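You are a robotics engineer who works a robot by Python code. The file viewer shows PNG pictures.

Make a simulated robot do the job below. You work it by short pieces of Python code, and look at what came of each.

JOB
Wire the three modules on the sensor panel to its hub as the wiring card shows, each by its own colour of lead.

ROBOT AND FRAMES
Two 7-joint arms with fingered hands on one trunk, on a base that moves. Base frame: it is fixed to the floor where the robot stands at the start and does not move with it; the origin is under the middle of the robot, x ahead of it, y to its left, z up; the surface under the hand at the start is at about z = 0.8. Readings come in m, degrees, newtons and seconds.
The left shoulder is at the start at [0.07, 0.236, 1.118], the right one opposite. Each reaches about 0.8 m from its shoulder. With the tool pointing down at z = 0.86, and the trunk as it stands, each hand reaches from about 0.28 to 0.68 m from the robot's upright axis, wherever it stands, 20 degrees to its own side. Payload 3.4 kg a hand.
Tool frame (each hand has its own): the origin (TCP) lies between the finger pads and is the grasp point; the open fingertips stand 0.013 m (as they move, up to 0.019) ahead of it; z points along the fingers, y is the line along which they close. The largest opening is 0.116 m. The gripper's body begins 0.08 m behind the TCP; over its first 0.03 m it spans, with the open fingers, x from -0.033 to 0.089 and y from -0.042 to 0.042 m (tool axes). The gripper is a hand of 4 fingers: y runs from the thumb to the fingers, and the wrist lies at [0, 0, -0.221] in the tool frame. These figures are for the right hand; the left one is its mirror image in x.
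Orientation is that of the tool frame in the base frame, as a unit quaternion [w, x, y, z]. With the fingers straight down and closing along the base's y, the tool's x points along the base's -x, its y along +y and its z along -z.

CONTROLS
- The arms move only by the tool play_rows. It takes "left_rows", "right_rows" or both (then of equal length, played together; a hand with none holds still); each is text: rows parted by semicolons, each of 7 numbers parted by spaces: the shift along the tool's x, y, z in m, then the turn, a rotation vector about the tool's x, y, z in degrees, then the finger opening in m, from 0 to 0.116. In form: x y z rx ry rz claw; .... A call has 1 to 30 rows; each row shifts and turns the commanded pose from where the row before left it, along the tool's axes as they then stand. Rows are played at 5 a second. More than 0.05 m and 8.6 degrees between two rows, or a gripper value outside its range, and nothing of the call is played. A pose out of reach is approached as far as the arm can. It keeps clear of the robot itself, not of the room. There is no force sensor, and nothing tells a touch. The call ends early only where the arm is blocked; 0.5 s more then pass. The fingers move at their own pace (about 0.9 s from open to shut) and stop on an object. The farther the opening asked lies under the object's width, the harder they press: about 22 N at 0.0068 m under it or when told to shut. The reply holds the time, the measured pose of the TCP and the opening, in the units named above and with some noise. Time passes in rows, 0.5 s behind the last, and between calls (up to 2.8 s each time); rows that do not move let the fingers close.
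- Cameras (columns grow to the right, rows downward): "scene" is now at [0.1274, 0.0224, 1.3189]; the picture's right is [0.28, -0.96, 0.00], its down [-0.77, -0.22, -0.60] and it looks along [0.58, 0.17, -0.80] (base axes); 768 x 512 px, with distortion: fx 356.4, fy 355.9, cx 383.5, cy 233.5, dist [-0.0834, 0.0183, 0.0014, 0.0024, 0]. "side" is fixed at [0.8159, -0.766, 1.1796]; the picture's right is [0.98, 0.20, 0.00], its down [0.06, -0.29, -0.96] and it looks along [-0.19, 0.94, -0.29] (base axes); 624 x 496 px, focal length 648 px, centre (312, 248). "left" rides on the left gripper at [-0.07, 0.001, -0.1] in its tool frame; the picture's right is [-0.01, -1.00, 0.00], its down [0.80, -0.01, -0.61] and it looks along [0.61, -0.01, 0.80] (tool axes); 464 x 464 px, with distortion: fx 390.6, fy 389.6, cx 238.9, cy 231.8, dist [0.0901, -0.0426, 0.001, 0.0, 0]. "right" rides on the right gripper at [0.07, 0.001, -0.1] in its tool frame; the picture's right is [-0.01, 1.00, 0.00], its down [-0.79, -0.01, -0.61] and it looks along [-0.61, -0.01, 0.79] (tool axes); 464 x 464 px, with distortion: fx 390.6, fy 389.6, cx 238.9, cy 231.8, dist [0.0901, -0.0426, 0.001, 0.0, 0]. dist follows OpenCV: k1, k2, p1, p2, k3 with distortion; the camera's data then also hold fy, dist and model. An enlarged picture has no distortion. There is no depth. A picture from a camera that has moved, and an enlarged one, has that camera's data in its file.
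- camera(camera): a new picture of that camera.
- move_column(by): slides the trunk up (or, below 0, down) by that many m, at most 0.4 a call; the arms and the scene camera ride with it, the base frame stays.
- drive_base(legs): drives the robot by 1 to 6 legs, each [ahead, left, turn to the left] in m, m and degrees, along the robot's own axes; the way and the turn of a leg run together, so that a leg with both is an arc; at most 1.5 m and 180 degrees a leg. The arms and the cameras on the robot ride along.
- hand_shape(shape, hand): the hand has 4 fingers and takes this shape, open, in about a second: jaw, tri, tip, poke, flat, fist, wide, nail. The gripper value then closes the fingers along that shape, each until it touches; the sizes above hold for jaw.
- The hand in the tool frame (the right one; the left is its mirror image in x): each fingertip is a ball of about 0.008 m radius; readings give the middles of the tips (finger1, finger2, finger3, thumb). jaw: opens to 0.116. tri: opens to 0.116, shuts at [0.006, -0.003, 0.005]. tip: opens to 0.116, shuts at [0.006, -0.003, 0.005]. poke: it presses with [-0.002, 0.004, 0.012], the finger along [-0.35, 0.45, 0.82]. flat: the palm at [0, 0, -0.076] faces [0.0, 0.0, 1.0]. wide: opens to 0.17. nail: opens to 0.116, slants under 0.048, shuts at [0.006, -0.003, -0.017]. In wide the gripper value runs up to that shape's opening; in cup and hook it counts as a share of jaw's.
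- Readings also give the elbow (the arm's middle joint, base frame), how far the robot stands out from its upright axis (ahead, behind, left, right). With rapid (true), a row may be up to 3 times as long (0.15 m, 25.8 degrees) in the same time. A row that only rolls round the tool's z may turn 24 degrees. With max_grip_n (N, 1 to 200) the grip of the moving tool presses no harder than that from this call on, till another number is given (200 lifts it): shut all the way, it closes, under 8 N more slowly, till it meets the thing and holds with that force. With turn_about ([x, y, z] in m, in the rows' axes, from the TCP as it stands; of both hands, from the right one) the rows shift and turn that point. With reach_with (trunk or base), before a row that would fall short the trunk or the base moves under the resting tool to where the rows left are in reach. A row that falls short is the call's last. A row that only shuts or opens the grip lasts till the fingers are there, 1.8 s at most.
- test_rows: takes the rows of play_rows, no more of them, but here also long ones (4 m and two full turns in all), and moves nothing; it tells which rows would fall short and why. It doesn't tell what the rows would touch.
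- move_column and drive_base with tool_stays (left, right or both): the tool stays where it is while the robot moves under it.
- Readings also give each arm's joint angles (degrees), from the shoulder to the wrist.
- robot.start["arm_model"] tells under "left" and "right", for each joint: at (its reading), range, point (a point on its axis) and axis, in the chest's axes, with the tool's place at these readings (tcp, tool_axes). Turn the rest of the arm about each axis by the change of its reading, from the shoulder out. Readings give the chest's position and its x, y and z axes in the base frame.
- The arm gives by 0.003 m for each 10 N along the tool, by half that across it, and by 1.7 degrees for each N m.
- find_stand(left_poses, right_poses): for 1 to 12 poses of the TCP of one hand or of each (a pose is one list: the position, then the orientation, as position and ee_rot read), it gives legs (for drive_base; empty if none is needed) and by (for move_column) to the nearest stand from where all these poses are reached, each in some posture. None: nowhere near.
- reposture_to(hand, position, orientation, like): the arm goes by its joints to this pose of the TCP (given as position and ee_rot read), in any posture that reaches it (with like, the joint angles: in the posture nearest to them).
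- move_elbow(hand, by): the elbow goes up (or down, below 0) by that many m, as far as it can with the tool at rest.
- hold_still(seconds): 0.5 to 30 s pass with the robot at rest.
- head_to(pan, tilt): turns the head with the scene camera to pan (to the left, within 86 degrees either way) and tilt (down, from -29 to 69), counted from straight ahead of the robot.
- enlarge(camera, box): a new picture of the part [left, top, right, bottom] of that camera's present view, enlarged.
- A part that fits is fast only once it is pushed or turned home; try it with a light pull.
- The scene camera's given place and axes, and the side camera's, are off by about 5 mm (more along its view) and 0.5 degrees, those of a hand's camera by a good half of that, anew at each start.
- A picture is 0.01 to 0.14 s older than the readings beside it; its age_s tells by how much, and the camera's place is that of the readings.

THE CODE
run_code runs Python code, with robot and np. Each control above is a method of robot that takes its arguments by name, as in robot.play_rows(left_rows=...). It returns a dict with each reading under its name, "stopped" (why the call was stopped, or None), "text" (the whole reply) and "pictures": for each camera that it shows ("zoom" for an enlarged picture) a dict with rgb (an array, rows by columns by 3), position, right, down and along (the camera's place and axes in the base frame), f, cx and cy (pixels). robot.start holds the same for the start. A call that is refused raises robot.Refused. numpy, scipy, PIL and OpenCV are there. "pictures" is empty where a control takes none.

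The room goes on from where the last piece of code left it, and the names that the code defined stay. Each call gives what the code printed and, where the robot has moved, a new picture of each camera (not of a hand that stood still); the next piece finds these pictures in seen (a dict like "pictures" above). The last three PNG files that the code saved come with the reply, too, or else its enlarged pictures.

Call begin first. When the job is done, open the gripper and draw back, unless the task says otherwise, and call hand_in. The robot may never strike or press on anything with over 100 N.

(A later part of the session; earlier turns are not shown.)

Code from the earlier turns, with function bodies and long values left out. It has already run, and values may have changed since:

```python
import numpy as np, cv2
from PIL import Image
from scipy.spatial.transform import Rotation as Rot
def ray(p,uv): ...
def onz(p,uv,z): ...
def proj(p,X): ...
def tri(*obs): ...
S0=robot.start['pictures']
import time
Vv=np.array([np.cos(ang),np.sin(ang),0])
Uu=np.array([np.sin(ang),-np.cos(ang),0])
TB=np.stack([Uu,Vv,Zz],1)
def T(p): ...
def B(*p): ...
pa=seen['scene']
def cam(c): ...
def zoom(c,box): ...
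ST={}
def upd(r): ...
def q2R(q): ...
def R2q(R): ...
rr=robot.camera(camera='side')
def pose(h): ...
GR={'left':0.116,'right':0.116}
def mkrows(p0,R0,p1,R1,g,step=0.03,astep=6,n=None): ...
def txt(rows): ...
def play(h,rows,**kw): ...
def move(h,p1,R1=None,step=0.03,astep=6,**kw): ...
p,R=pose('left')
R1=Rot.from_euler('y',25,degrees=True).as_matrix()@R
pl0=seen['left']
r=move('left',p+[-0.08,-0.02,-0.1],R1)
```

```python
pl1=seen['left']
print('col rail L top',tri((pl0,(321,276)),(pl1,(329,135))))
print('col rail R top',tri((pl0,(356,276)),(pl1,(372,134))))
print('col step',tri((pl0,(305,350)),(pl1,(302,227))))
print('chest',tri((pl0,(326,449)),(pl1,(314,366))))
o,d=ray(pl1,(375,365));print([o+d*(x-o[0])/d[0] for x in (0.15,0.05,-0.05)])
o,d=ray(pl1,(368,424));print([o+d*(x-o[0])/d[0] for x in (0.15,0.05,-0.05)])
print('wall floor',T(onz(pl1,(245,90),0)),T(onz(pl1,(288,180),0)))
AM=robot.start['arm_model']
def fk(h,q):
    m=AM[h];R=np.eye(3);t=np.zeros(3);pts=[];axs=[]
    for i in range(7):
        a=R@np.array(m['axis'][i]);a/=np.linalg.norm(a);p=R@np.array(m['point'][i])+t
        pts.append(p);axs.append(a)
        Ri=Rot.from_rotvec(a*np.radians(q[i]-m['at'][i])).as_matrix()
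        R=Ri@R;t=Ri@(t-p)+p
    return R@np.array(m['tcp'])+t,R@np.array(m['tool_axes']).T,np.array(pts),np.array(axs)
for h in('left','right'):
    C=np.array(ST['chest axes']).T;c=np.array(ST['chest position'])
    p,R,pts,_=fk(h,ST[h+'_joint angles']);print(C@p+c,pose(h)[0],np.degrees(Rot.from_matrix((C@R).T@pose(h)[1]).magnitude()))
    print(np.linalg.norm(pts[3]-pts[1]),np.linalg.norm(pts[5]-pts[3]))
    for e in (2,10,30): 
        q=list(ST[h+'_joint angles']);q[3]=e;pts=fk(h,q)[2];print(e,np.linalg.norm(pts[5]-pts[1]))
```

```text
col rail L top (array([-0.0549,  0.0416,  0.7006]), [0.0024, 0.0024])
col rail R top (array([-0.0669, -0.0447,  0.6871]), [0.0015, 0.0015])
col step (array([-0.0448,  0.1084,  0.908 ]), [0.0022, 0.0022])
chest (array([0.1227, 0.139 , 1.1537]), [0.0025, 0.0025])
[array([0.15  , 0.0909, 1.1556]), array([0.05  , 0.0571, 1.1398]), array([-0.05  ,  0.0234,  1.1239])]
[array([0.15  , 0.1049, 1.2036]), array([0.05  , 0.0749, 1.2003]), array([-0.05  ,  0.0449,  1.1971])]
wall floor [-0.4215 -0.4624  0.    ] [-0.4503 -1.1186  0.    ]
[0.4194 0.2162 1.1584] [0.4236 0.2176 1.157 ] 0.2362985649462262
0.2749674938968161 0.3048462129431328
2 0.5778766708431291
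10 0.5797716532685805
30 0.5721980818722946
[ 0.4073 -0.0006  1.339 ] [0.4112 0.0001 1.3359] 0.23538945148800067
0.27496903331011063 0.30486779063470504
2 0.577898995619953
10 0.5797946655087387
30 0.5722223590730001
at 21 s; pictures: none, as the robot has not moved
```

```python
r=upd(robot.drive_base(legs=[[0.09,-0.2,0],[0,0,24.3]]));print(r['stopped'],ST['robot x, y, heading'])
r=upd(robot.drive_base(legs=[[0.16,0,0]]));print(r['stopped'],ST['robot x, y, heading'],T(ST['chest position']))
r=upd(robot.head_to(pan=0,tilt=62))
print(r['text'])
```

```text
None [0.0932, -0.1989, 24.9]
None [0.2397, -0.1336, 24.7] [0.2177 0.1649 1.3018]
clock: 28.1
left_position: [0.5324, 0.2411, 1.1568]
left_ee_rot: [-0.213, -0.208, 0.953, -0.049]
left_gripper_width: 0.1147
left_shape: jaw
left_fingertips: [[-0.0192, 0.0654, 0.0052], [0.0192, 0.0662, 0.0048], [0.0196, -0.0656, 0.0049], [-0.0189, -0.0652, 0.0038]]
left_joint angles: [103.4, 45.2, -98.0, 90.5, -62.2, 108.8, -41.9]
left_elbow: [0.3193, 0.3528, 1.3483]
right_position: [0.6117, 0.0392, 1.3386]
right_ee_rot: [0.0, -0.212, 0.977, -0.001]
right_gripper_width: 0.116
right_shape: jaw
right_fingertips: [[0.0194, 0.0663, 0.0043], [-0.0192, 0.0656, 0.0058], [-0.0186, -0.0661, 0.0046], [0.0194, -0.0666, 0.0046]]
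right_joint angles: [114.8, 10.0, -72.9, 77.5, -68.8, 114.7, 165.9]
right_elbow: [0.6303, -0.2362, 1.4231]
trunk travel left (down, up): [-0.808, 0.132]
robot x, y, heading: [0.2397, -0.1336, 24.7]
stands out: [0.577, 0.263, 0.48, 0.325]
chest position: [0.2403, -0.1305, 1.3015]
chest axes: [[0.9101, 0.4144, -0.0031], [-0.4144, 0.9101, -0.0008], [0.0024, 0.002, 1.0]]
head pan, tilt: [0.0, 61.9]
at 28 s; pictures: scene, right, left, side
```

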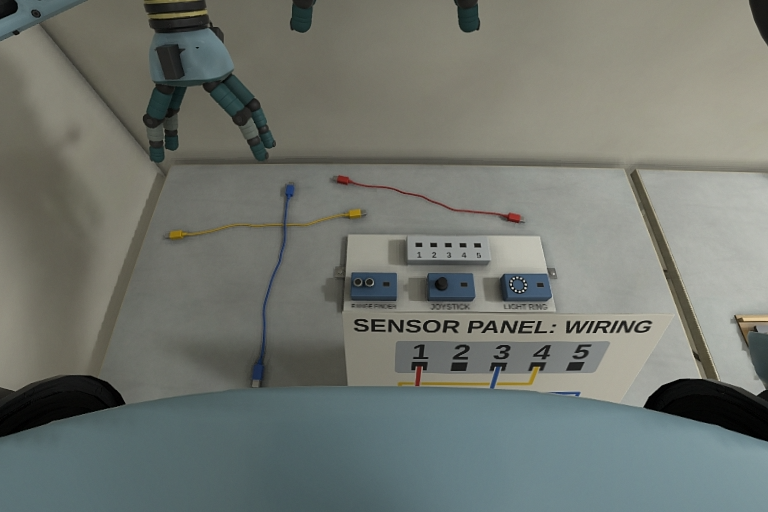

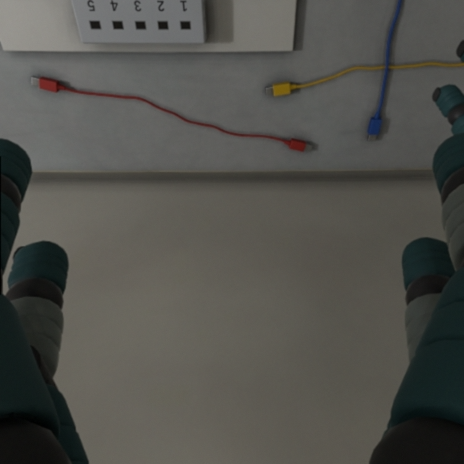

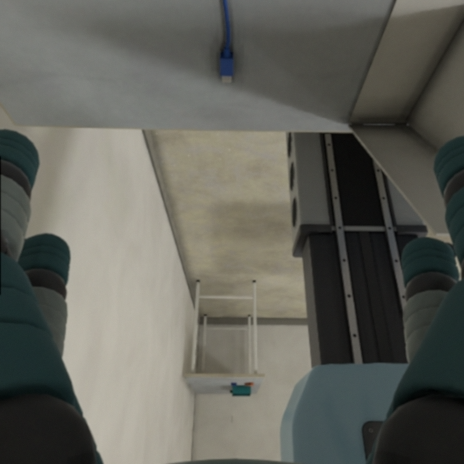

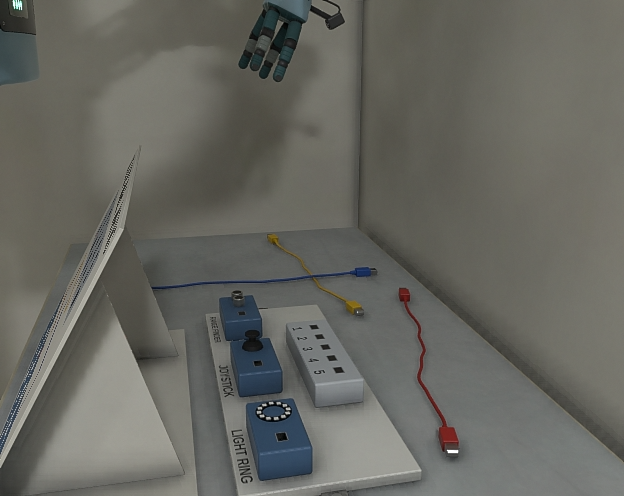

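```python
for i in range(5):
    p=cam('right');s=cam('scene');print(p['position'],p['along'],s['position'],s['along'])
P=[];Q=[]
for i in range(8):
    r=upd(robot.hold_still(seconds=0.5));P.append(r['right_position']);Q.append(r['right_ee_rot'])
print(np.std(P,0),np.std(Q,0),np.mean(P,0))
za=zoom('scene',[335,200,565,353])
zb=zoom('scene',[240,170,390,270])
zc=zoom('side',[215,285,345,388])
```

```text
[0.548  0.0101 1.4379] [ 0.5534  0.2451 -0.796 ] [ 0.3472 -0.0813  1.4911] [ 0.4264  0.1934 -0.8836]
[0.548  0.0101 1.4379] [ 0.5534  0.2451 -0.796 ] [ 0.3472 -0.0813  1.4911] [ 0.4264  0.1934 -0.8836]
[0.548  0.0101 1.4379] [ 0.5534  0.2451 -0.796 ] [ 0.3472 -0.0813  1.4911] [ 0.4264  0.1934 -0.8836]
[0.548  0.0101 1.4379] [ 0.5534  0.2451 -0.796 ] [ 0.3472 -0.0813  1.4911] [ 0.4264  0.1934 -0.8836]
[0.548  0.0101 1.4379] [ 0.5534  0.2451 -0.796 ] [ 0.3472 -0.0813  1.4911] [ 0.4264  0.1934 -0.8836]
[0. 0. 0.] [0. 0. 0. 0.] [0.6117 0.0392 1.3386]
at 32 s; pictures: scene, side, 061_zoom.png, 062_zoom.png, 063_zoom.png
```

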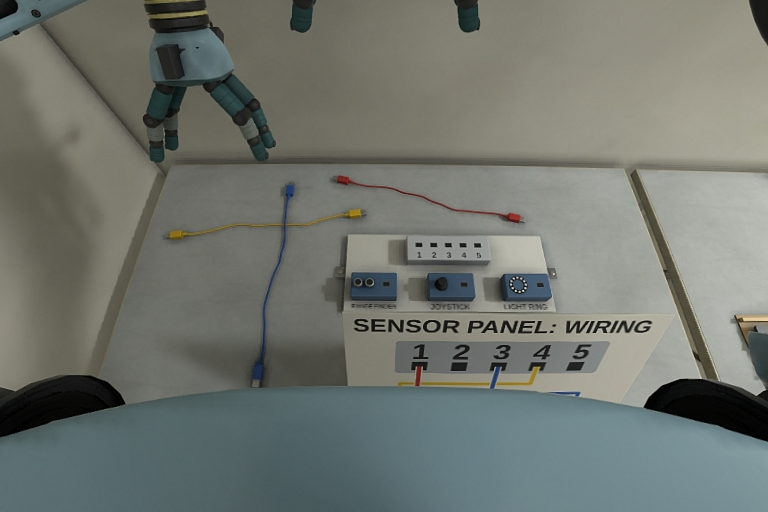

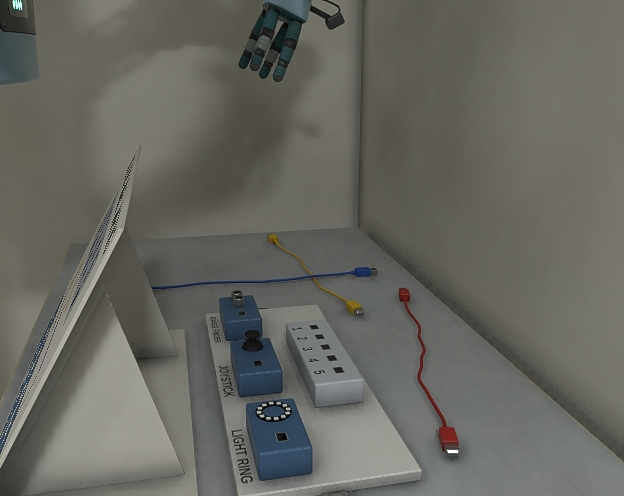

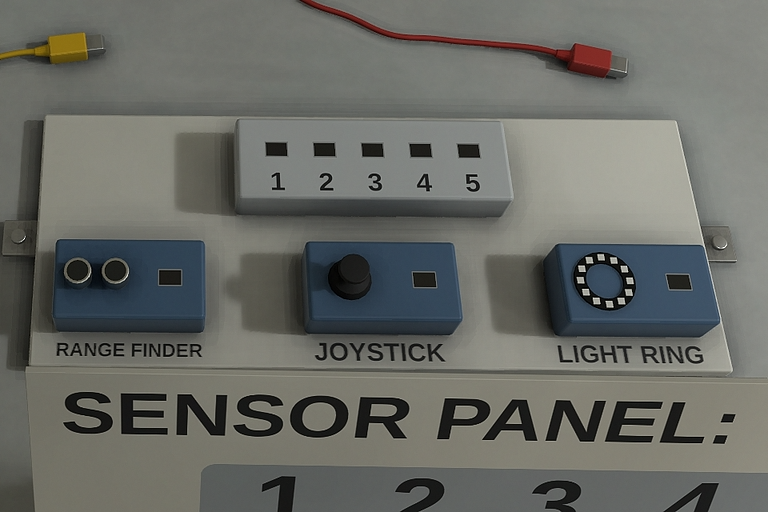

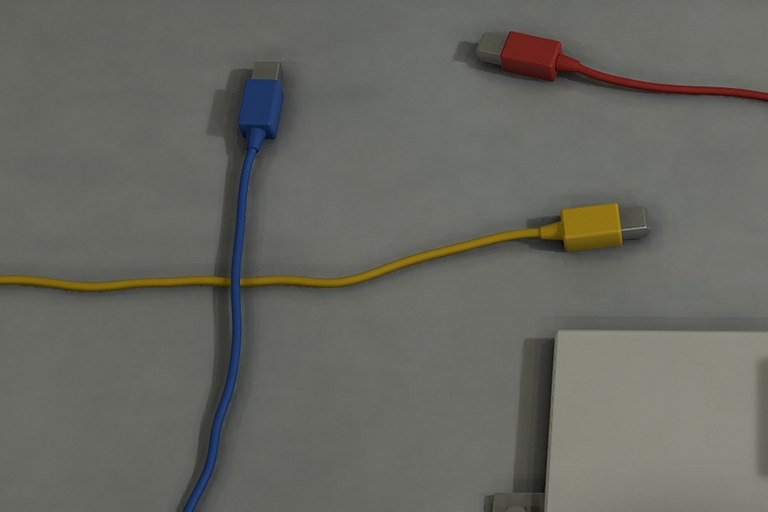

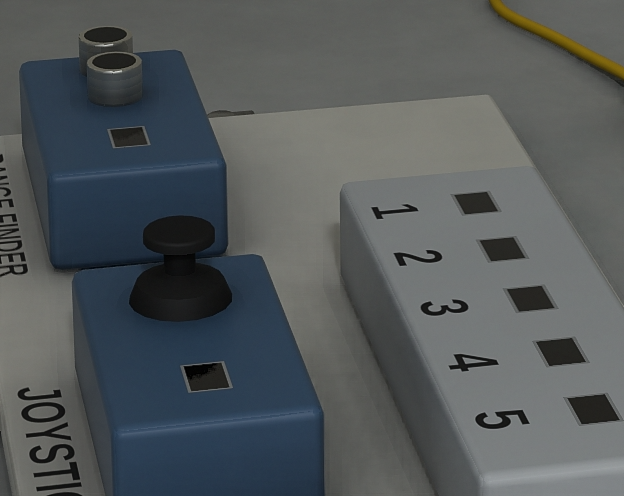

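```python
from scipy.optimize import least_squares
def unit(x): x=np.array(x,float);return x/np.linalg.norm(x)
def Rt(z,x):
    z=unit(z);x=np.array(x,float);x=unit(x-z*(x@z));return TB@np.stack([x,np.cross(z,x),z],1)
def chest(dz=0,dT=(0,0)): return np.array(ST['chest position'])+B(dT[0],dT[1],dz),np.array(ST['chest axes']).T
LIM={h:np.array(AM[h]['range']) for h in AM}
def ik(h,p,R,q0,ch=None,it=60,mid=0.0):
    c,C=ch or chest();p=C.T@(p-c);R=C.T@R;q=np.array(q0,float);L=LIM[h]
    for k in range(it):
        t,Rr,pts,axs=fk(h,q)
        e=np.r_[p-t,0.2*Rot.from_matrix(R@Rr.T).as_rotvec()]
        if np.linalg.norm(e)<2e-4 and mid==0:break
        J=np.vstack([np.cross(axs,t-pts).T,0.2*axs.T])
        w=np.ones(7)
        for _ in range(2):
            Jw=J*w;Ji=Jw.T@np.linalg.inv(Jw@Jw.T+1e-4*np.eye(6));dq=np.degrees(Ji@e)
            w=np.where(((q>=L[:,1]-.01)&(dq>0))|((q<=L[:,0]+.01)&(dq<0)),0,w)
        if mid and k<it-8:
            x=(q-L.mean(1))/(L[:,1]-L[:,0])*2;dq+=(np.eye(7)-Ji@Jw)@(-mid*x**3)
        dq*=min(1,15/max(1e-9,np.abs(dq).max()));q=np.clip(q+dq,L[:,0],L[:,1])
    return q,np.linalg.norm(e)
def finger_sph(g,sx=(1,-1)):
    o=[]
    for s in sx:
        for sy in(1,-1):
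            ty=g/2+0.008;tip=np.array([0.019*s,sy*ty,0.005]);kn=np.array([0.022*s,sy*(0.040+0.3*(ty-0.008)),-0.038]);ba=np.array([0.019*s,sy*0.025,-0.08])
            o+=[(tip+(kn-tip)*t,0.008+0.003*t) for t in np.linspace(0,1,9)]+[(kn+(ba-kn)*t,0.011) for t in np.linspace(0.2,1,5)]
    return o
def hand_sph(h,p,R,g):
    m=1 if h=='right' else -1
    L=finger_sph(g)+[(np.array([x,y,-0.098]),0.022) for x in(-0.013,0.013) for y in(-0.022,0,0.022)]+[(np.array([0,0,z]),0.036) for z in(-0.125,-0.15,-0.18)]+[(np.array([0.077*m,0,-0.108]),0.018),(np.array([0.05*m,0,-0.108]),0.008),(np.array([-0.036*m,0,-0.105]),0.014)]
    return np.array([p+R@a for a,_ in L]),np.array([b for _,b in L])
def arm_sph(h,q,ch=None):
    c,C=ch or chest();t,R,pts,_=fk(h,q);pts=pts@C.T+c
    S=[pts[1]+(pts[3]-pts[1])*s for s in np.linspace(0,1,6)]+[pts[3]+(pts[5]-pts[3])*s for s in np.linspace(0.15,1,9)]+[pts[6]]
    return np.array(S),np.array([0.06]*6+[0.055]*3+[0.045]*6+[0.042])
def env_d(X,r):
    X=T(X);d={}
    d['back']=(0.858-X[:,1]-r).min();d['lwall']=(X[:,0]+0.378-r).min()
    a=np.array([0.255,0.80]);b=np.array([0.408,1.064]);s=np.clip((X[:,1:]-a)@(b-a)/((b-a)@(b-a)),0,1)
    dv=np.linalg.norm(X[:,1:]-(a+s[:,None]*(b-a)),axis=1);du=np.maximum(0,np.maximum(0.155-X[:,0],X[:,0]-0.59))
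    d['card']=(np.hypot(dv,du)-r).min();d['table']=(X[:,2]-0.8-r).min()
    lo=np.array([0.13,0.49,0.8]);hi=np.array([0.54,0.635,0.842]);d['panel']=(np.linalg.norm(np.maximum(0,np.maximum(lo-X,X-hi)),axis=1)-r).min()
    return d
def allsph(h,q,p,R,g,ch=None):
    a,b=arm_sph(h,q,ch);c,d=hand_sph(h,p,R,g);return np.vstack([a,c]),np.r_[b,d]
def other(h): return 'left' if h=='right' else 'right'
def sph_d(A,Bq): return (np.linalg.norm(A[0][:,None]-Bq[0][None],axis=2)-A[1][:,None]-Bq[1][None]).min()
def sim(h,way,q=None,start=None,ch=None,verbose=True):
    p0,R0=start or pose(h);q=np.array(ST[h+'_joint angles']) if q is None else q;best={};em=0
    o=other(h);O=allsph(o,ST[o+'_joint angles'],*pose(o),GR[o])
    for p1,R1 in way:
        rv=Rot.from_matrix(R0.T@R1).as_rotvec();n=max(1,int(np.linalg.norm(p1-p0)/0.02),int(np.degrees(np.linalg.norm(rv))/6))
        for s in np.linspace(0,1,n+1)[1:]:
            p=p0+(p1-p0)*s;R=R0@Rot.from_rotvec(rv*s).as_matrix();q,e=ik(h,p,R,q,ch);em=max(em,e)
            A=allsph(h,q,p,R,GR[h],ch);d=env_d(*A);d['other']=sph_d(A,O)
            for k in d:best[k]=min(best.get(k,9),d[k])
        p0,R0=p1,R1
    if verbose:print('sim',h,'err %.4f'%em,'q',q.round(0),{k:round(float(v),3) for k,v in best.items()})
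    return q,em,best
def now_clear():
    A={h:allsph(h,ST[h+'_joint angles'],*pose(h),GR[h]) for h in('left','right')}
    for h in A:print(h,{k:round(float(v),3) for k,v in env_d(*A[h]).items()})
    print('between',round(sph_d(A['left'],A['right']),3))
now_clear()
ZA=za
guess={'h1':(277,149),'h2':(324,150),'h3':(372,150),'h4':(420,150),'h5':(469,151),'rf':(171,277),'js':(424,279),'lr':(679,282)}
SK={k:onz(ZA,v,0.84) for k,v in guess.items()}
for k in SK:print(k,T(SK[k]))
SW,SH=0.0125,0.0094
def quad(c): return np.array([c+Uu*a*SW/2+Vv*b*SH/2 for a,b in[(-1,-1),(1,-1),(1,1),(-1,1)]])
def find_sock(Z,c,tol=0.008):
    q=proj(Z,quad(c));H,W=Z['rgb'].shape[:2];area=cv2.contourArea(q.astype(np.float32));pc=q.mean(0)
    ppm=Z['f']/np.linalg.norm(c-Z['position'])
    if not(0<pc[0]<W and 0<pc[1]<H):return None
    g=cv2.GaussianBlur(Z['rgb'].astype(np.float32).max(2),(0,0),1.0)
    best=None
    x0,y0=np.maximum(0,pc-ppm*0.014).astype(int);x1,y1=(pc+ppm*0.014).astype(int)
    sub=g[y0:y1,x0:x1];lo=np.percentile(sub,3);hi=np.median(sub)
    m=(g<lo+0.6*(hi-lo)).astype(np.uint8)
    for ct in cv2.findContours(m,cv2.RETR_LIST,cv2.CHAIN_APPROX_NONE)[0]:
        a=cv2.contourArea(ct)
        if not 0.7*area<a<1.3*area:continue
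        M=cv2.moments(ct);cc=np.array([M['m10'],M['m01']])/M['m00']
        pts=ct[:,0].astype(float)
        if pts.min()<1 or pts[:,0].max()>W-2 or pts[:,1].max()>H-2:continue
        Mq=cv2.moments(q.astype(np.float32));cq=np.array([Mq['m10'],Mq['m01']])/Mq['m00']
        dd=np.linalg.norm(cc-cq)/ppm
        qq=(q+cc-cq).astype(np.float32);res=np.array([cv2.pointPolygonTest(qq,(float(x),float(y)),True) for x,y in pts[::3]])
        if dd<tol and res.std()/ppm<0.00028 and(best is None or dd<best[0]):best=(dd,proj(Z,c)+cc-cq,a/area)
    return None if best is None else best[1]
def zoom_at(c,P,X,k=6.0):
    H,W=P['rgb'].shape[:2];uv=proj(P,X);w,h=W/k,H/k
    x0=np.clip(uv[0]-w/2,0,W-w);y0=np.clip(uv[1]-h/2,0,H-h)
    return zoom(c,[x0,y0,x0+w,y0+h])
def inview(P,X,m=8):
    H,W=P['rgb'].shape[:2];d=X-P['position']
    if d@P['along']<0.6*np.linalg.norm(d):return False
    uv=proj(P,X);return m<uv[0]<W-m and m<uv[1]<H-m
def survey(c,keys=None,tol=0.012):
    P=cam(c);out={}
    for k in keys or SK:
        if not inview(P,SK[k]):continue
        Z=zoom_at(c,P,SK[k],5.0 if c!='scene' else 6.0);uv=find_sock(Z,SK[k],tol)
        if uv is not None:out[k]=np.array([(uv[0]-Z['cx'])/Z['f'],(uv[1]-Z['cy'])/Z['f']])
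    return dict(cam=c,pos=np.array(P['position']),R=np.stack([P['right'],P['down'],P['along']],1),obs=out,tool=pose(c) if c in('left','right') else None)
t0=time.time()
VIEWS=[]
for c in('scene','side','right'):
    v=survey(c);VIEWS.append(v);print(c,list(v['obs']),time.time()-t0)
```

```text
left {'back': 0.139, 'lwall': 0.127, 'card': 0.197, 'table': 0.336, 'panel': 0.301}
right {'back': 0.235, 'lwall': 0.521, 'card': 0.231, 'table': 0.442, 'panel': 0.467}
between 0.112
h1 [0.2899 0.6016 0.84  ]
h2 [0.3191 0.601  0.84  ]
h3 [0.3491 0.601  0.84  ]
h4 [0.379  0.6011 0.84  ]
h5 [0.4095 0.6005 0.84  ]
rf [0.2235 0.5174 0.84  ]
js [0.3727 0.5165 0.84  ]
lr [0.5227 0.5149 0.84  ]
scene ['h1', 'h2', 'h3', 'h4', 'h5', 'rf', 'js', 'lr'] 10.263855218887329
side ['h1', 'h2', 'h3', 'h4', 'h5', 'rf', 'js', 'lr'] 17.5102117061615
right ['h2', 'h5'] 20.791308879852295
at 32 s; pictures: 086_zoom.png, 087_zoom.png, 088_zoom.png
```

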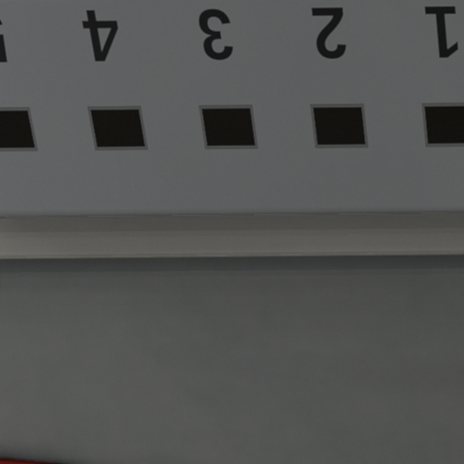

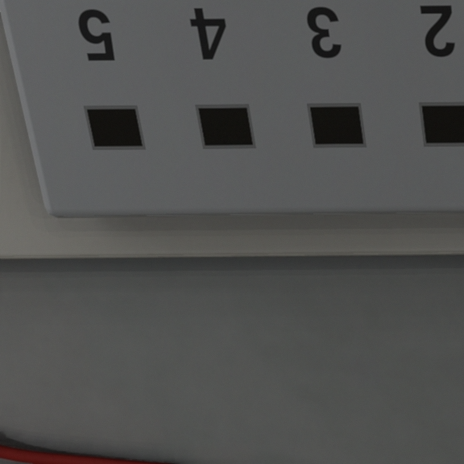

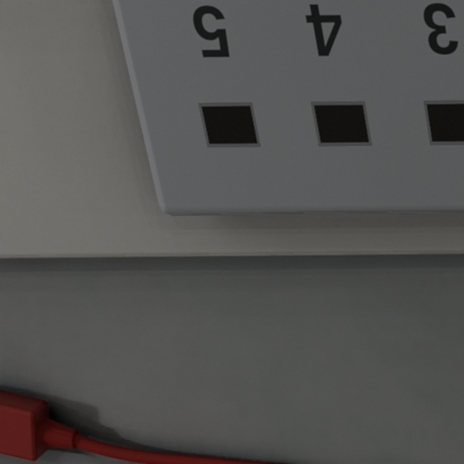

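```python
s35,c35=np.sin(np.radians(35)),np.cos(np.radians(35))
RINS=Rt([-s35,0,-c35],[1,0,0])
def look(h,tgt,dist,z,xcam):
    m=1 if h=='right' else -1
    R=Rt(z,m*np.array(xcam,float));al=R@np.array([-0.61*m,0,0.79]);c=B(tgt)-al*dist
    return c-R@np.array([0.07*m,0,-0.1]),R
PC=(0.37,0.56,0.84)
WR=[(B(0.42,0.58,1.22),Rt([0,0.1,-1],[1,-1,0])),
    look('right',PC,0.33,[0,0,-1],[1,0,0]),
    look('right',PC,0.27,[-0.25,0,-1],[1,0,0]),
    (B(0.48,0.56,0.94),RINS),
    look('right',PC,0.30,[0,0.15,-1],[1,1,0]),
    look('right',PC,0.30,[0,0.4,-1],[0,1,0]),
    look('right',(0.35,0.58,0.84),0.24,[0,0.3,-1],[-0.5,1,0]),
    ]
q=None;st=None
for w in WR:
    print(T(w[0]));q,_,_=sim('right',[w],q,st);st=w
```

```text
[0.42 0.58 1.22]
sim right err 0.0000 q [ 96.  55. -70. 116. -81. 108. 107.] {'back': 0.21, 'lwall': 0.538, 'card': 0.176, 'table': 0.401, 'panel': 0.359, 'other': 0.128}
[0.5013 0.56   1.0007]
sim right err 0.0000 q [  72.   72.  -85.  120. -101.   82.   48.] {'back': 0.209, 'lwall': 0.74, 'card': 0.082, 'table': 0.188, 'panel': 0.146, 'other': 0.29}
[0.4894 0.56   0.9269]
sim right err 0.0000 q [ 62.  73. -88. 111. -95.  62.  36.] {'back': 0.224, 'lwall': 0.773, 'card': 0.092, 'table': 0.109, 'panel': 0.067, 'other': 0.352}
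[0.48 0.56 0.94]
sim right err 0.0000 q [ 57.  77. -85. 103. -66.  53.   9.] {'back': 0.224, 'lwall': 0.773, 'card': 0.088, 'table': 0.112, 'panel': 0.07, 'other': 0.352}
[0.4503 0.6183 0.9873]
sim right err 0.0000 q [  73.   60.  -88.  113. -110.   77.   11.] {'back': 0.171, 'lwall': 0.76, 'card': 0.096, 'table': 0.121, 'panel': 0.079, 'other': 0.331}
[0.37   0.614  1.0092]
sim right err 0.0000 q [  77.   51.  -94.  124. -126.   78.  -13.] {'back': 0.176, 'lwall': 0.674, 'card': 0.123, 'table': 0.168, 'panel': 0.126, 'other': 0.245}
[0.3146 0.6191 0.9453]
sim right err 0.0000 q [  76.   36. -100.  109. -125.   73.  -37.] {'back': 0.184, 'lwall': 0.617, 'card': 0.114, 'table': 0.119, 'panel': 0.077, 'other': 0.195}
at 32 s; pictures: none, as the robot has not moved
```

```python
def show(*ims,name='m.png',h=464):
    ims=[i['rgb'] if isinstance(i,dict) else i for i in ims]
    Image.fromarray(np.hstack([cv2.resize(x,(int(x.shape[1]*h/x.shape[0]),h),interpolation=cv2.INTER_AREA) for x in ims])).save(name)
def go(h,p,R=None,minc=0.02,ignore=(),**kw):
    if R is None:R=pose(h)[1]
    q,e,b=sim(h,[(np.array(p),R)],verbose=False)
    bad={k:round(float(v),3) for k,v in b.items() if v<minc and k not in ignore}
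    if bad or e>0.012: raise RuntimeError(f'unsafe {bad} err {e:.4f} q {q.round(0)}')
    r=move(h,p,R,**kw)
    if r['stopped']: raise RuntimeError('stopped')
    return r
ims=[]
for i,w in enumerate(WR[:3]):
    go('right',*w)
    if i>0:
        upd(robot.hold_still(seconds=0.5));v=survey('right');VIEWS.append(v);print(list(v['obs']));ims.append(cam('right'))
now_clear();show(*ims)
```

```text
right at [0.4206 0.576  1.2195] err mm [ 0.6 -4.  -0.5] deg 0.17 q [114.2, 57.7, -90.8, 117.7, -74.2, 98.4, 105.9] elbow [0.67  0.389 1.373]
right at [0.5014 0.56   0.9993] err mm [ 0.1 -0.  -1.4] deg 0.48 q [92.7, 71.6, -108.1, 120.2, -97.3, 76.4, 49.6] elbow [0.708 0.346 1.299]
['h1', 'h2', 'h3', 'h4', 'h5', 'rf', 'js', 'lr']
right at [0.4906 0.5632 0.9303] err mm [1.2 3.2 3.4] deg 0.53 q [81.6, 72.5, -109.4, 111.3, -90.8, 56.4, 35.9] elbow [0.703 0.338 1.278]
['h1', 'h2', 'h3', 'h4', 'h5', 'rf', 'js']
left {'back': 0.137, 'lwall': 0.129, 'card': 0.197, 'table': 0.338, 'panel': 0.302}
right {'back': 0.22, 'lwall': 0.775, 'card': 0.102, 'table': 0.112, 'panel': 0.07}
between 0.352
at 40 s; pictures: scene, right, side, m.png
```

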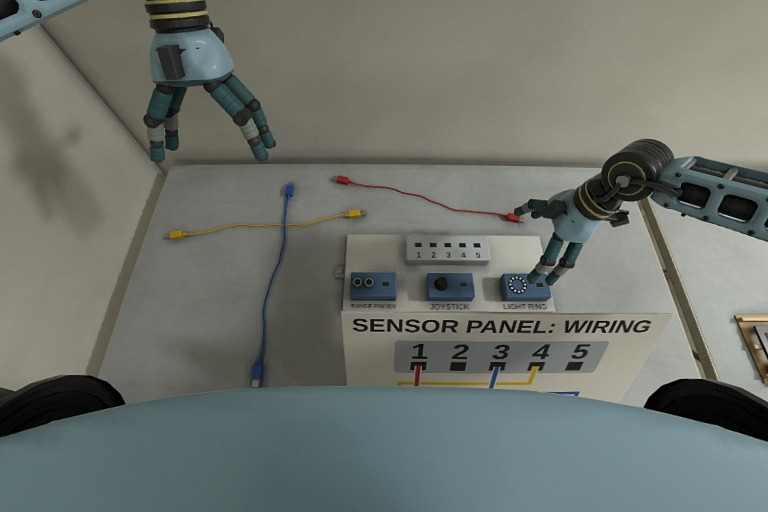

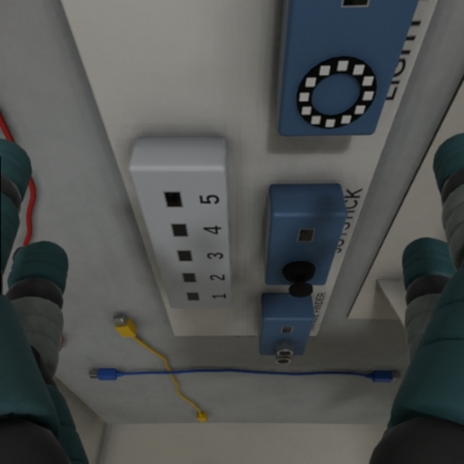

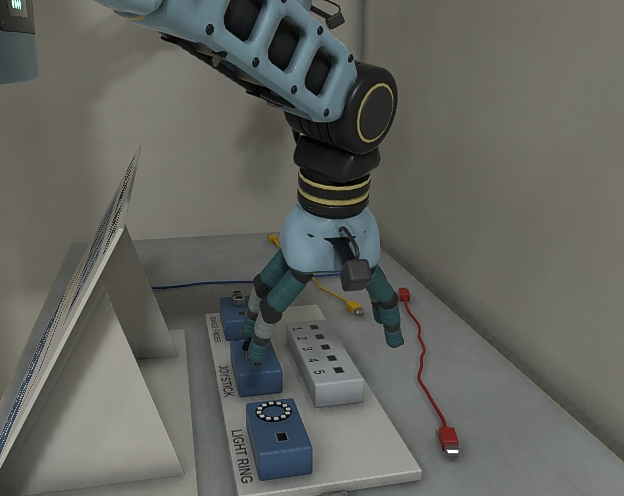

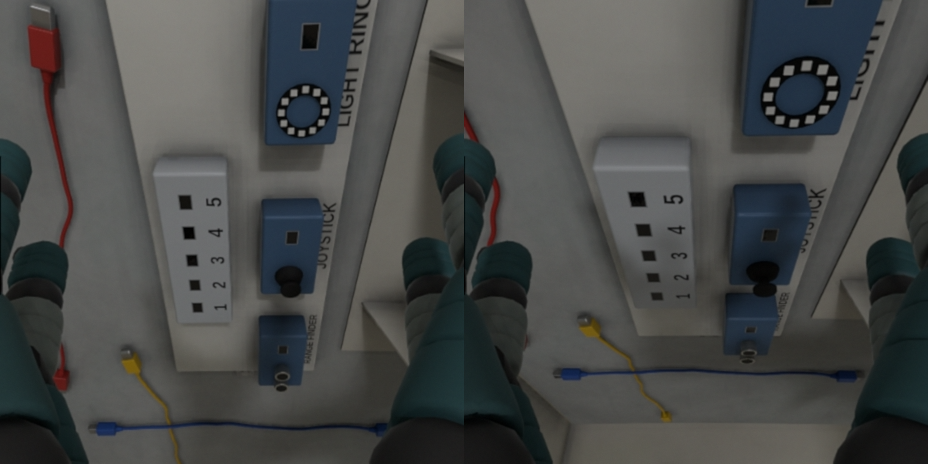

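```python
CMD={h:pose(h) for h in('left','right')}
LOG=[]
def sync(h): CMD[h]=pose(h)
def move(h,p1,R1=None,step=0.03,astep=6,settle=0,quiet=False,**kw):
    p0,R0=CMD[h]
    if R1 is None:R1=R0
    p1=np.array(p1,float)
    r=play(h,mkrows(p0,R0,p1,R1,GR[h],step,astep)+[[0]*6+[GR[h]]]*settle,**kw)
    p,R=pose(h);CMD[h]=(p1,R1)
    if r['stopped']: sync(h)
    LOG.append((h,p1,R1,p,R))
    if not quiet:print(h,'at',T(p),'err mm',np.round((T(p)-T(p1))*1000,1),'deg',np.round(T(np.degrees(Rot.from_matrix(R@R1.T).as_rotvec())),2),'q',np.round(ST[h+'_joint angles']).astype(int),'el',T(ST[h+'_elbow']).round(2))
    return r
def go(h,p,R=None,minc=0.02,ignore=(),**kw):
    if R is None:R=CMD[h][1]
    q,e,b=sim(h,[(np.array(p),R)],verbose=False)
    bad={k:round(float(v),3) for k,v in b.items() if v<minc and k not in ignore}
    if bad or e>0.012: raise RuntimeError(f'unsafe {bad} err {e:.4f} q {q.round(0)}')
    r=move(h,p,R,**kw)
    if r['stopped']: raise RuntimeError('stopped')
    return r
def sv(h):
    v=survey(h);v['cmd']=CMD[h];VIEWS.append(v);print(list(v['obs']))
ims=[]
for w in [WR[3],(B(0.43,0.55,0.92),RINS)]+WR[4:]+[look('right',(0.3,0.56,0.84),0.22,[0,0,-1],[1,0.3,0]),look('right',(0.36,0.56,0.84),0.3,[0.25,0.1,-1],[1,0,0]),look('right',(0.40,0.57,0.84),0.27,[0.1,-0.1,-1],[1,-0.5,0])]:
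    go('right',*w,settle=2);sv('right');ims.append(cam('right'))
show(*ims[:4],name='m1.png');show(*ims[4:],name='m2.png')
```

```text
right at [0.4793 0.5589 0.9375] err mm [-0.7 -1.1 -2.5] deg [-0.2  -0.03 -0.29] q [  74   77 -105  104  -62   50    7] el [0.72 0.31 1.27]
['h1', 'h2', 'h3', 'h4', 'h5', 'js']
right at [0.43   0.5481 0.9189] err mm [ 0.  -1.9 -1.1] deg [-0.41  0.1  -0.22] q [  77   72 -112  109  -67   42   16] el [0.71 0.34 1.26]
['h1', 'h2', 'h3', 'h4', 'h5', 'js']
right at [0.448  0.6161 0.9848] err mm [-2.3 -2.1 -2.5] deg [-0.   -0.2  -0.14] q [  94   58 -112  115 -104   68   15] el [0.68 0.4  1.3 ]
['h1', 'h2', 'h3', 'h4', 'h5', 'rf', 'js']
right at [0.3679 0.6133 1.0079] err mm [-2.1 -0.7 -1.3] deg [ 0.07 -0.25  0.  ] q [  98   48 -115  125 -120   68   -5] el [0.64 0.44 1.32]
['h1', 'h2', 'h3', 'h4', 'h5', 'js']
right at [0.3146 0.6167 0.9444] err mm [-0.1 -2.4 -0.9] deg [-0.24 -0.21 -0.21] q [  91   31 -118  110 -118   62  -28] el [0.57 0.48 1.3 ]
['h1', 'h2', 'h3', 'h4', 'h5', 'js']
right at [0.3614 0.5764 0.9124] err mm [-0.1 -2.1 -1.4] deg [ 0.    0.   -0.28] q [  77   41 -106  106 -107   70   53] el [0.62 0.45 1.25]
['h1', 'h2', 'h3', 'h4', 'rf', 'js']
right at [0.4349 0.544  0.9986] err mm [-1.7 -0.  -0.8] deg [ 0.33 -0.08  0.14] q [  88   54 -105  128 -111   90   77] el [0.66 0.42 1.28]
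['h1', 'h2', 'h3', 'h4', 'h5', 'rf', 'js']
right at [0.4717 0.5384 0.9636] err mm [-1.3 -1.3 -1.2] deg [ 0.24 -0.16 -0.18] q [  82   62 -102  119 -102   83   85] el [0.68 0.38 1.27]
['h1', 'h2', 'h3', 'h4', 'h5', 'rf', 'js']
at 56 s; pictures: scene, right, side, m1.png, m2.png
```

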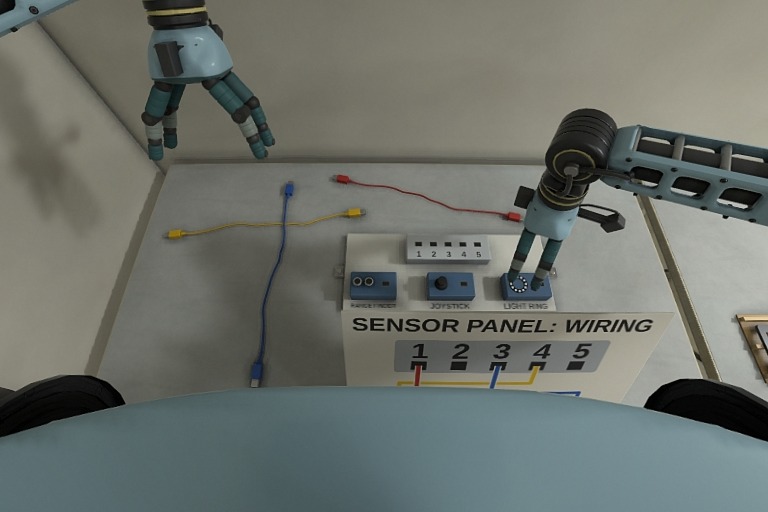

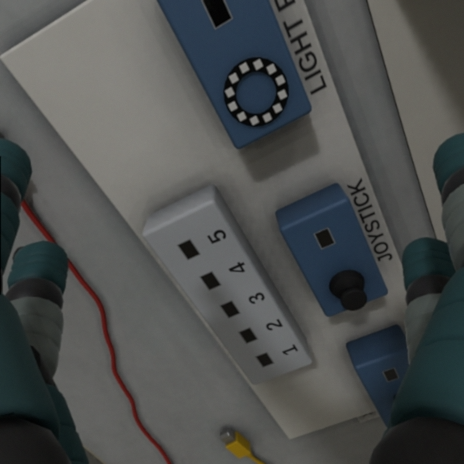

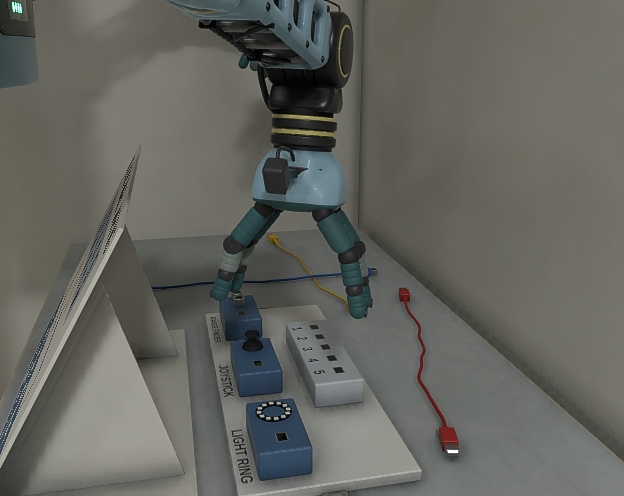

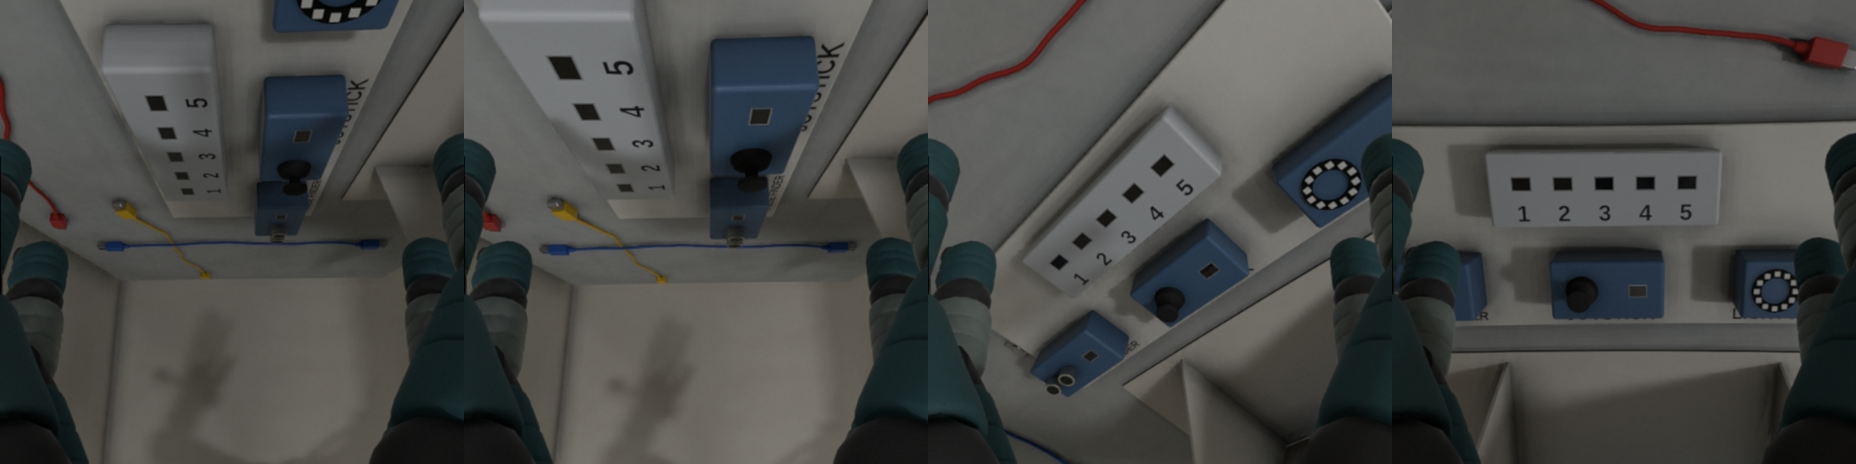

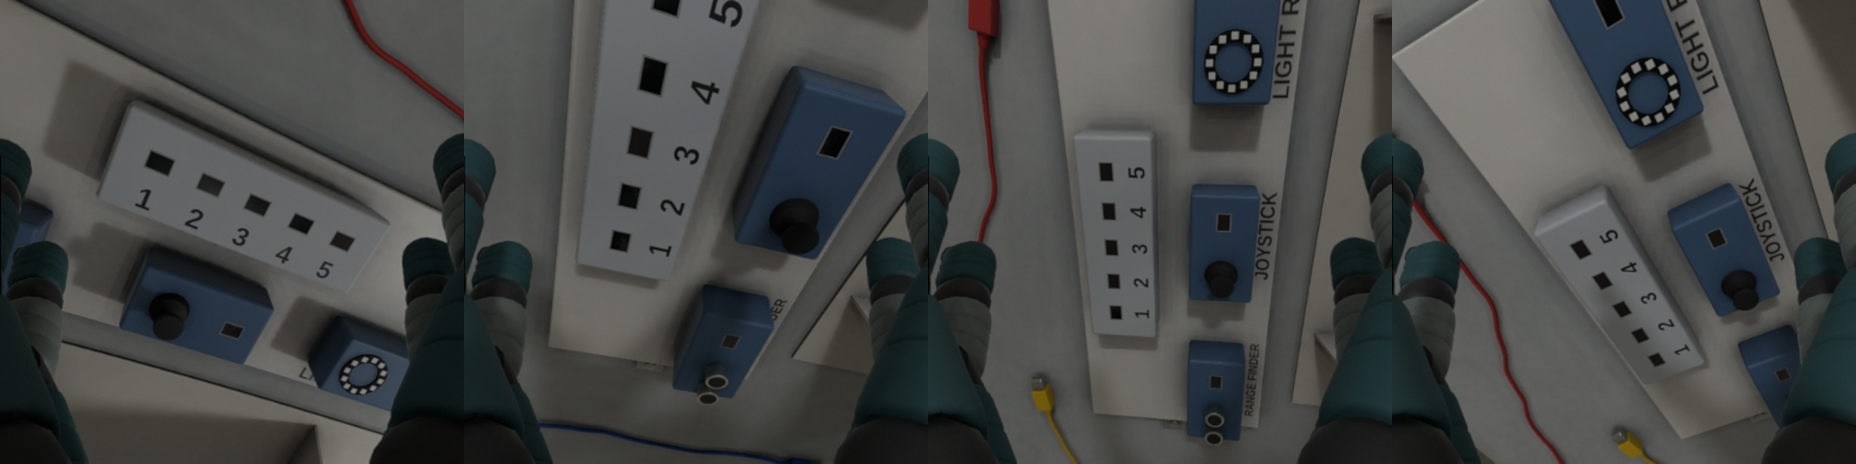

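```python
RPARK=(B(0.58,0.60,1.08),Rt([-0.3,0.1,-1],[1,0,0]))
go('right',*RPARK)
upd(robot.hold_still(seconds=0.5));sync('left')
PL=(0.33,0.56,0.84)
WL=[(B(0.05,0.60,1.10),Rt([0,0,-1],[1,-1,0])),
    look('left',PL,0.30,[0,0,-1],[-1,0,0]),
    look('left',PL,0.25,[0.3,0,-1],[-1,0,0]),
    look('left',PL,0.27,[0.1,0.1,-1],[-1,0.7,0]),
    look('left',PL,0.27,[0.2,0.4,-1],[-0.2,1,0]),
    look('left',PL,0.23,[0.2,0.2,-1],[-0.7,1,0]),
    look('left',PL,0.28,[-0.15,0,-1],[-1,0,0]),
    look('left',(0.33,0.58,0.84),0.27,[0,-0.1,-1],[-1,-0.5,0]),
    ]
q=None;st=None
for w in WL:
    print(T(w[0]));q,_,_=sim('left',[w],q,st);st=w
```

```text
right at [0.5793 0.5989 1.0768] err mm [-0.7 -1.1 -3.2] deg [0.11 0.11 0.04] q [ 88  86 -90 107 -77  77  19] el [0.73 0.28 1.3 ]
[0.05 0.6  1.1 ]
sim left err 0.0000 q [ 106.   48. -104.  111.  -81.   84.   16.] {'back': 0.142, 'lwall': 0.114, 'card': 0.186, 'table': 0.287, 'panel': 0.246, 'other': 0.352}
[0.217 0.56  0.977]
sim left err 0.0000 q [  92.   16. -110.  100.  -92.   71.   84.] {'back': 0.191, 'lwall': 0.127, 'card': 0.092, 'table': 0.164, 'panel': 0.122, 'other': 0.284}
[0.223  0.56   0.9097]
sim left err 0.0000 q [  81.   25. -112.  101. -100.   50.   78.] {'back': 0.224, 'lwall': 0.211, 'card': 0.106, 'table': 0.091, 'panel': 0.049, 'other': 0.292}
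[0.2414 0.6033 0.9499]
sim left err 0.0000 q [  89.   13. -112.   92.  -97.   61.   47.] {'back': 0.182, 'lwall': 0.221, 'card': 0.117, 'table': 0.097, 'panel': 0.055, 'other': 0.266}
[0.2838 0.605  0.9729]
sim left err 0.0000 q [  96.    8. -118.  101. -116.   55.   30.] {'back': 0.184, 'lwall': 0.271, 'card': 0.107, 'table': 0.129, 'panel': 0.087, 'other': 0.213}
[0.2733 0.6013 0.9218]
sim left err 0.0000 q [  87.   10. -116.   92. -107.   52.   37.] {'back': 0.196, 'lwall': 0.282, 'card': 0.109, 'table': 0.09, 'panel': 0.048, 'other': 0.219}
[0.2483 0.56   0.9748]
sim left err 0.0000 q [  90.    3. -109.   88.  -90.   80.   85.] {'back': 0.196, 'lwall': 0.286, 'card': 0.095, 'table': 0.098, 'panel': 0.056, 'other': 0.234}
[0.2452 0.5493 0.9569]
sim left err 0.0000 q [  86.   10. -107.   91.  -88.   73.  107.] {'back': 0.225, 'lwall': 0.282, 'card': 0.093, 'table': 0.137, 'panel': 0.095, 'other': 0.241}
at 59 s; pictures: scene, right, side
```

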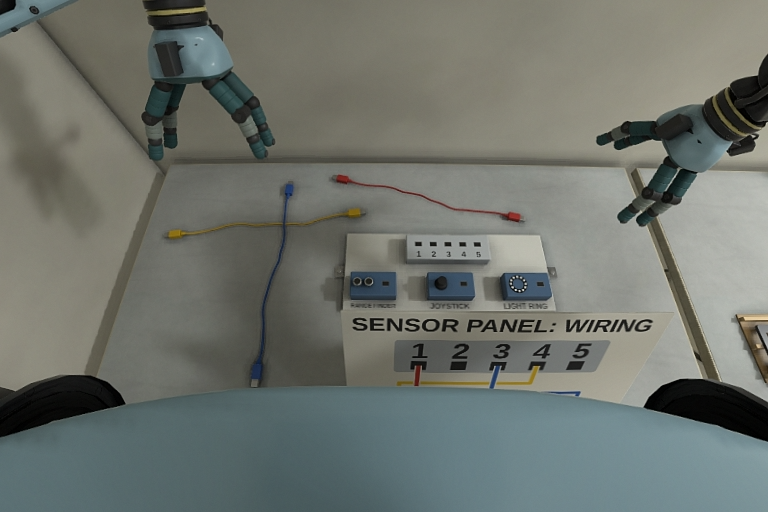

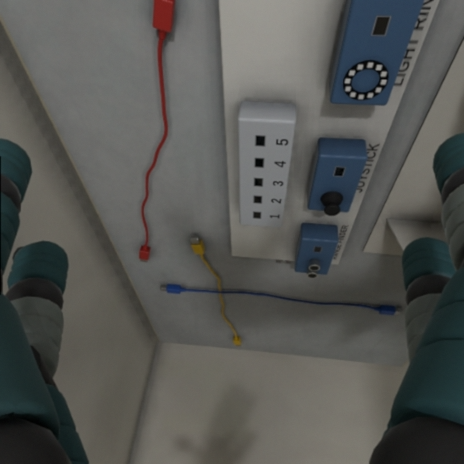

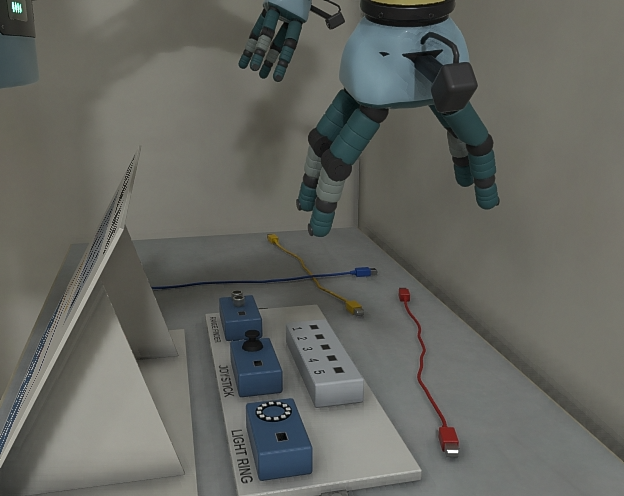

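```python
sv('right')
go('left',*WL[0]);ims=[]
for w in WL[1:]:
    go('left',*w,settle=2);sv('left');ims.append(cam('left'))
show(*ims[:4],name='m1.png');show(*ims[4:],name='m2.png')
```

```text
['h1', 'h2', 'h3', 'h4', 'h5', 'rf', 'js', 'lr']
left at [0.0484 0.6004 1.0975] err mm [-1.6  0.4 -2.5] deg [-0.15  0.2   0.08] q [ 104   49 -102  112  -82   85   16] el [-0.21  0.43  1.34]
left at [0.2136 0.5572 0.9756] err mm [-3.4 -2.8 -1.4] deg [ 0.1   0.06 -0.06] q [  92   17 -109  102  -93   71   85] el [-0.07  0.51  1.3 ]
['h1', 'h2', 'h3', 'h4', 'h5', 'rf']
left at [0.218  0.5602 0.9081] err mm [-5.   0.2 -1.6] deg [ 0.28  0.18 -0.2 ] q [  80   26 -111  102 -102   51   78] el [-0.11  0.48  1.25]
['h1', 'h2', 'h3', 'h4', 'h5', 'rf', 'lr']
left at [0.2391 0.6044 0.9488] err mm [-2.3  1.1 -1.1] deg [ 0.03 -0.   -0.05] q [  88   14 -111   93  -98   62   47] el [-0.06  0.5   1.28]
['h1', 'h2', 'h3', 'rf', 'js', 'lr']
left at [0.2815 0.6049 0.9715] err mm [-2.3 -0.  -1.4] deg [ 0.08  0.   -0.17] q [  96    9 -117  103 -117   56   30] el [-0.03  0.5   1.31]
['h1', 'h2', 'h3', 'h4', 'h5', 'js']
left at [0.2719 0.6023 0.9203] err mm [-1.4  1.  -1.5] deg [0.04 0.23 0.07] q [  87   10 -116   93 -108   53   37] el [-0.04  0.5   1.27]
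['h1', 'h2', 'h3', 'js', 'lr']
left at [0.247  0.5609 0.9742] err mm [-1.3  0.9 -0.6] deg [-0.15 -0.03  0.02] q [  89    4 -108   89  -91   81   86] el [-0.01  0.51  1.29]
['h1', 'h2', 'h3', 'h4', 'h5', 'rf', 'js']
left at [0.2431 0.5509 0.9559] err mm [-2.1  1.6 -1. ] deg [ 0.03  0.22 -0.05] q [  86   10 -108   92  -89   73  108] el [-0.04  0.5   1.27]
['h1', 'h2', 'h3', 'h4', 'h5', 'rf']
at 76 s; pictures: scene, left, side, m1.png, m2.png
```

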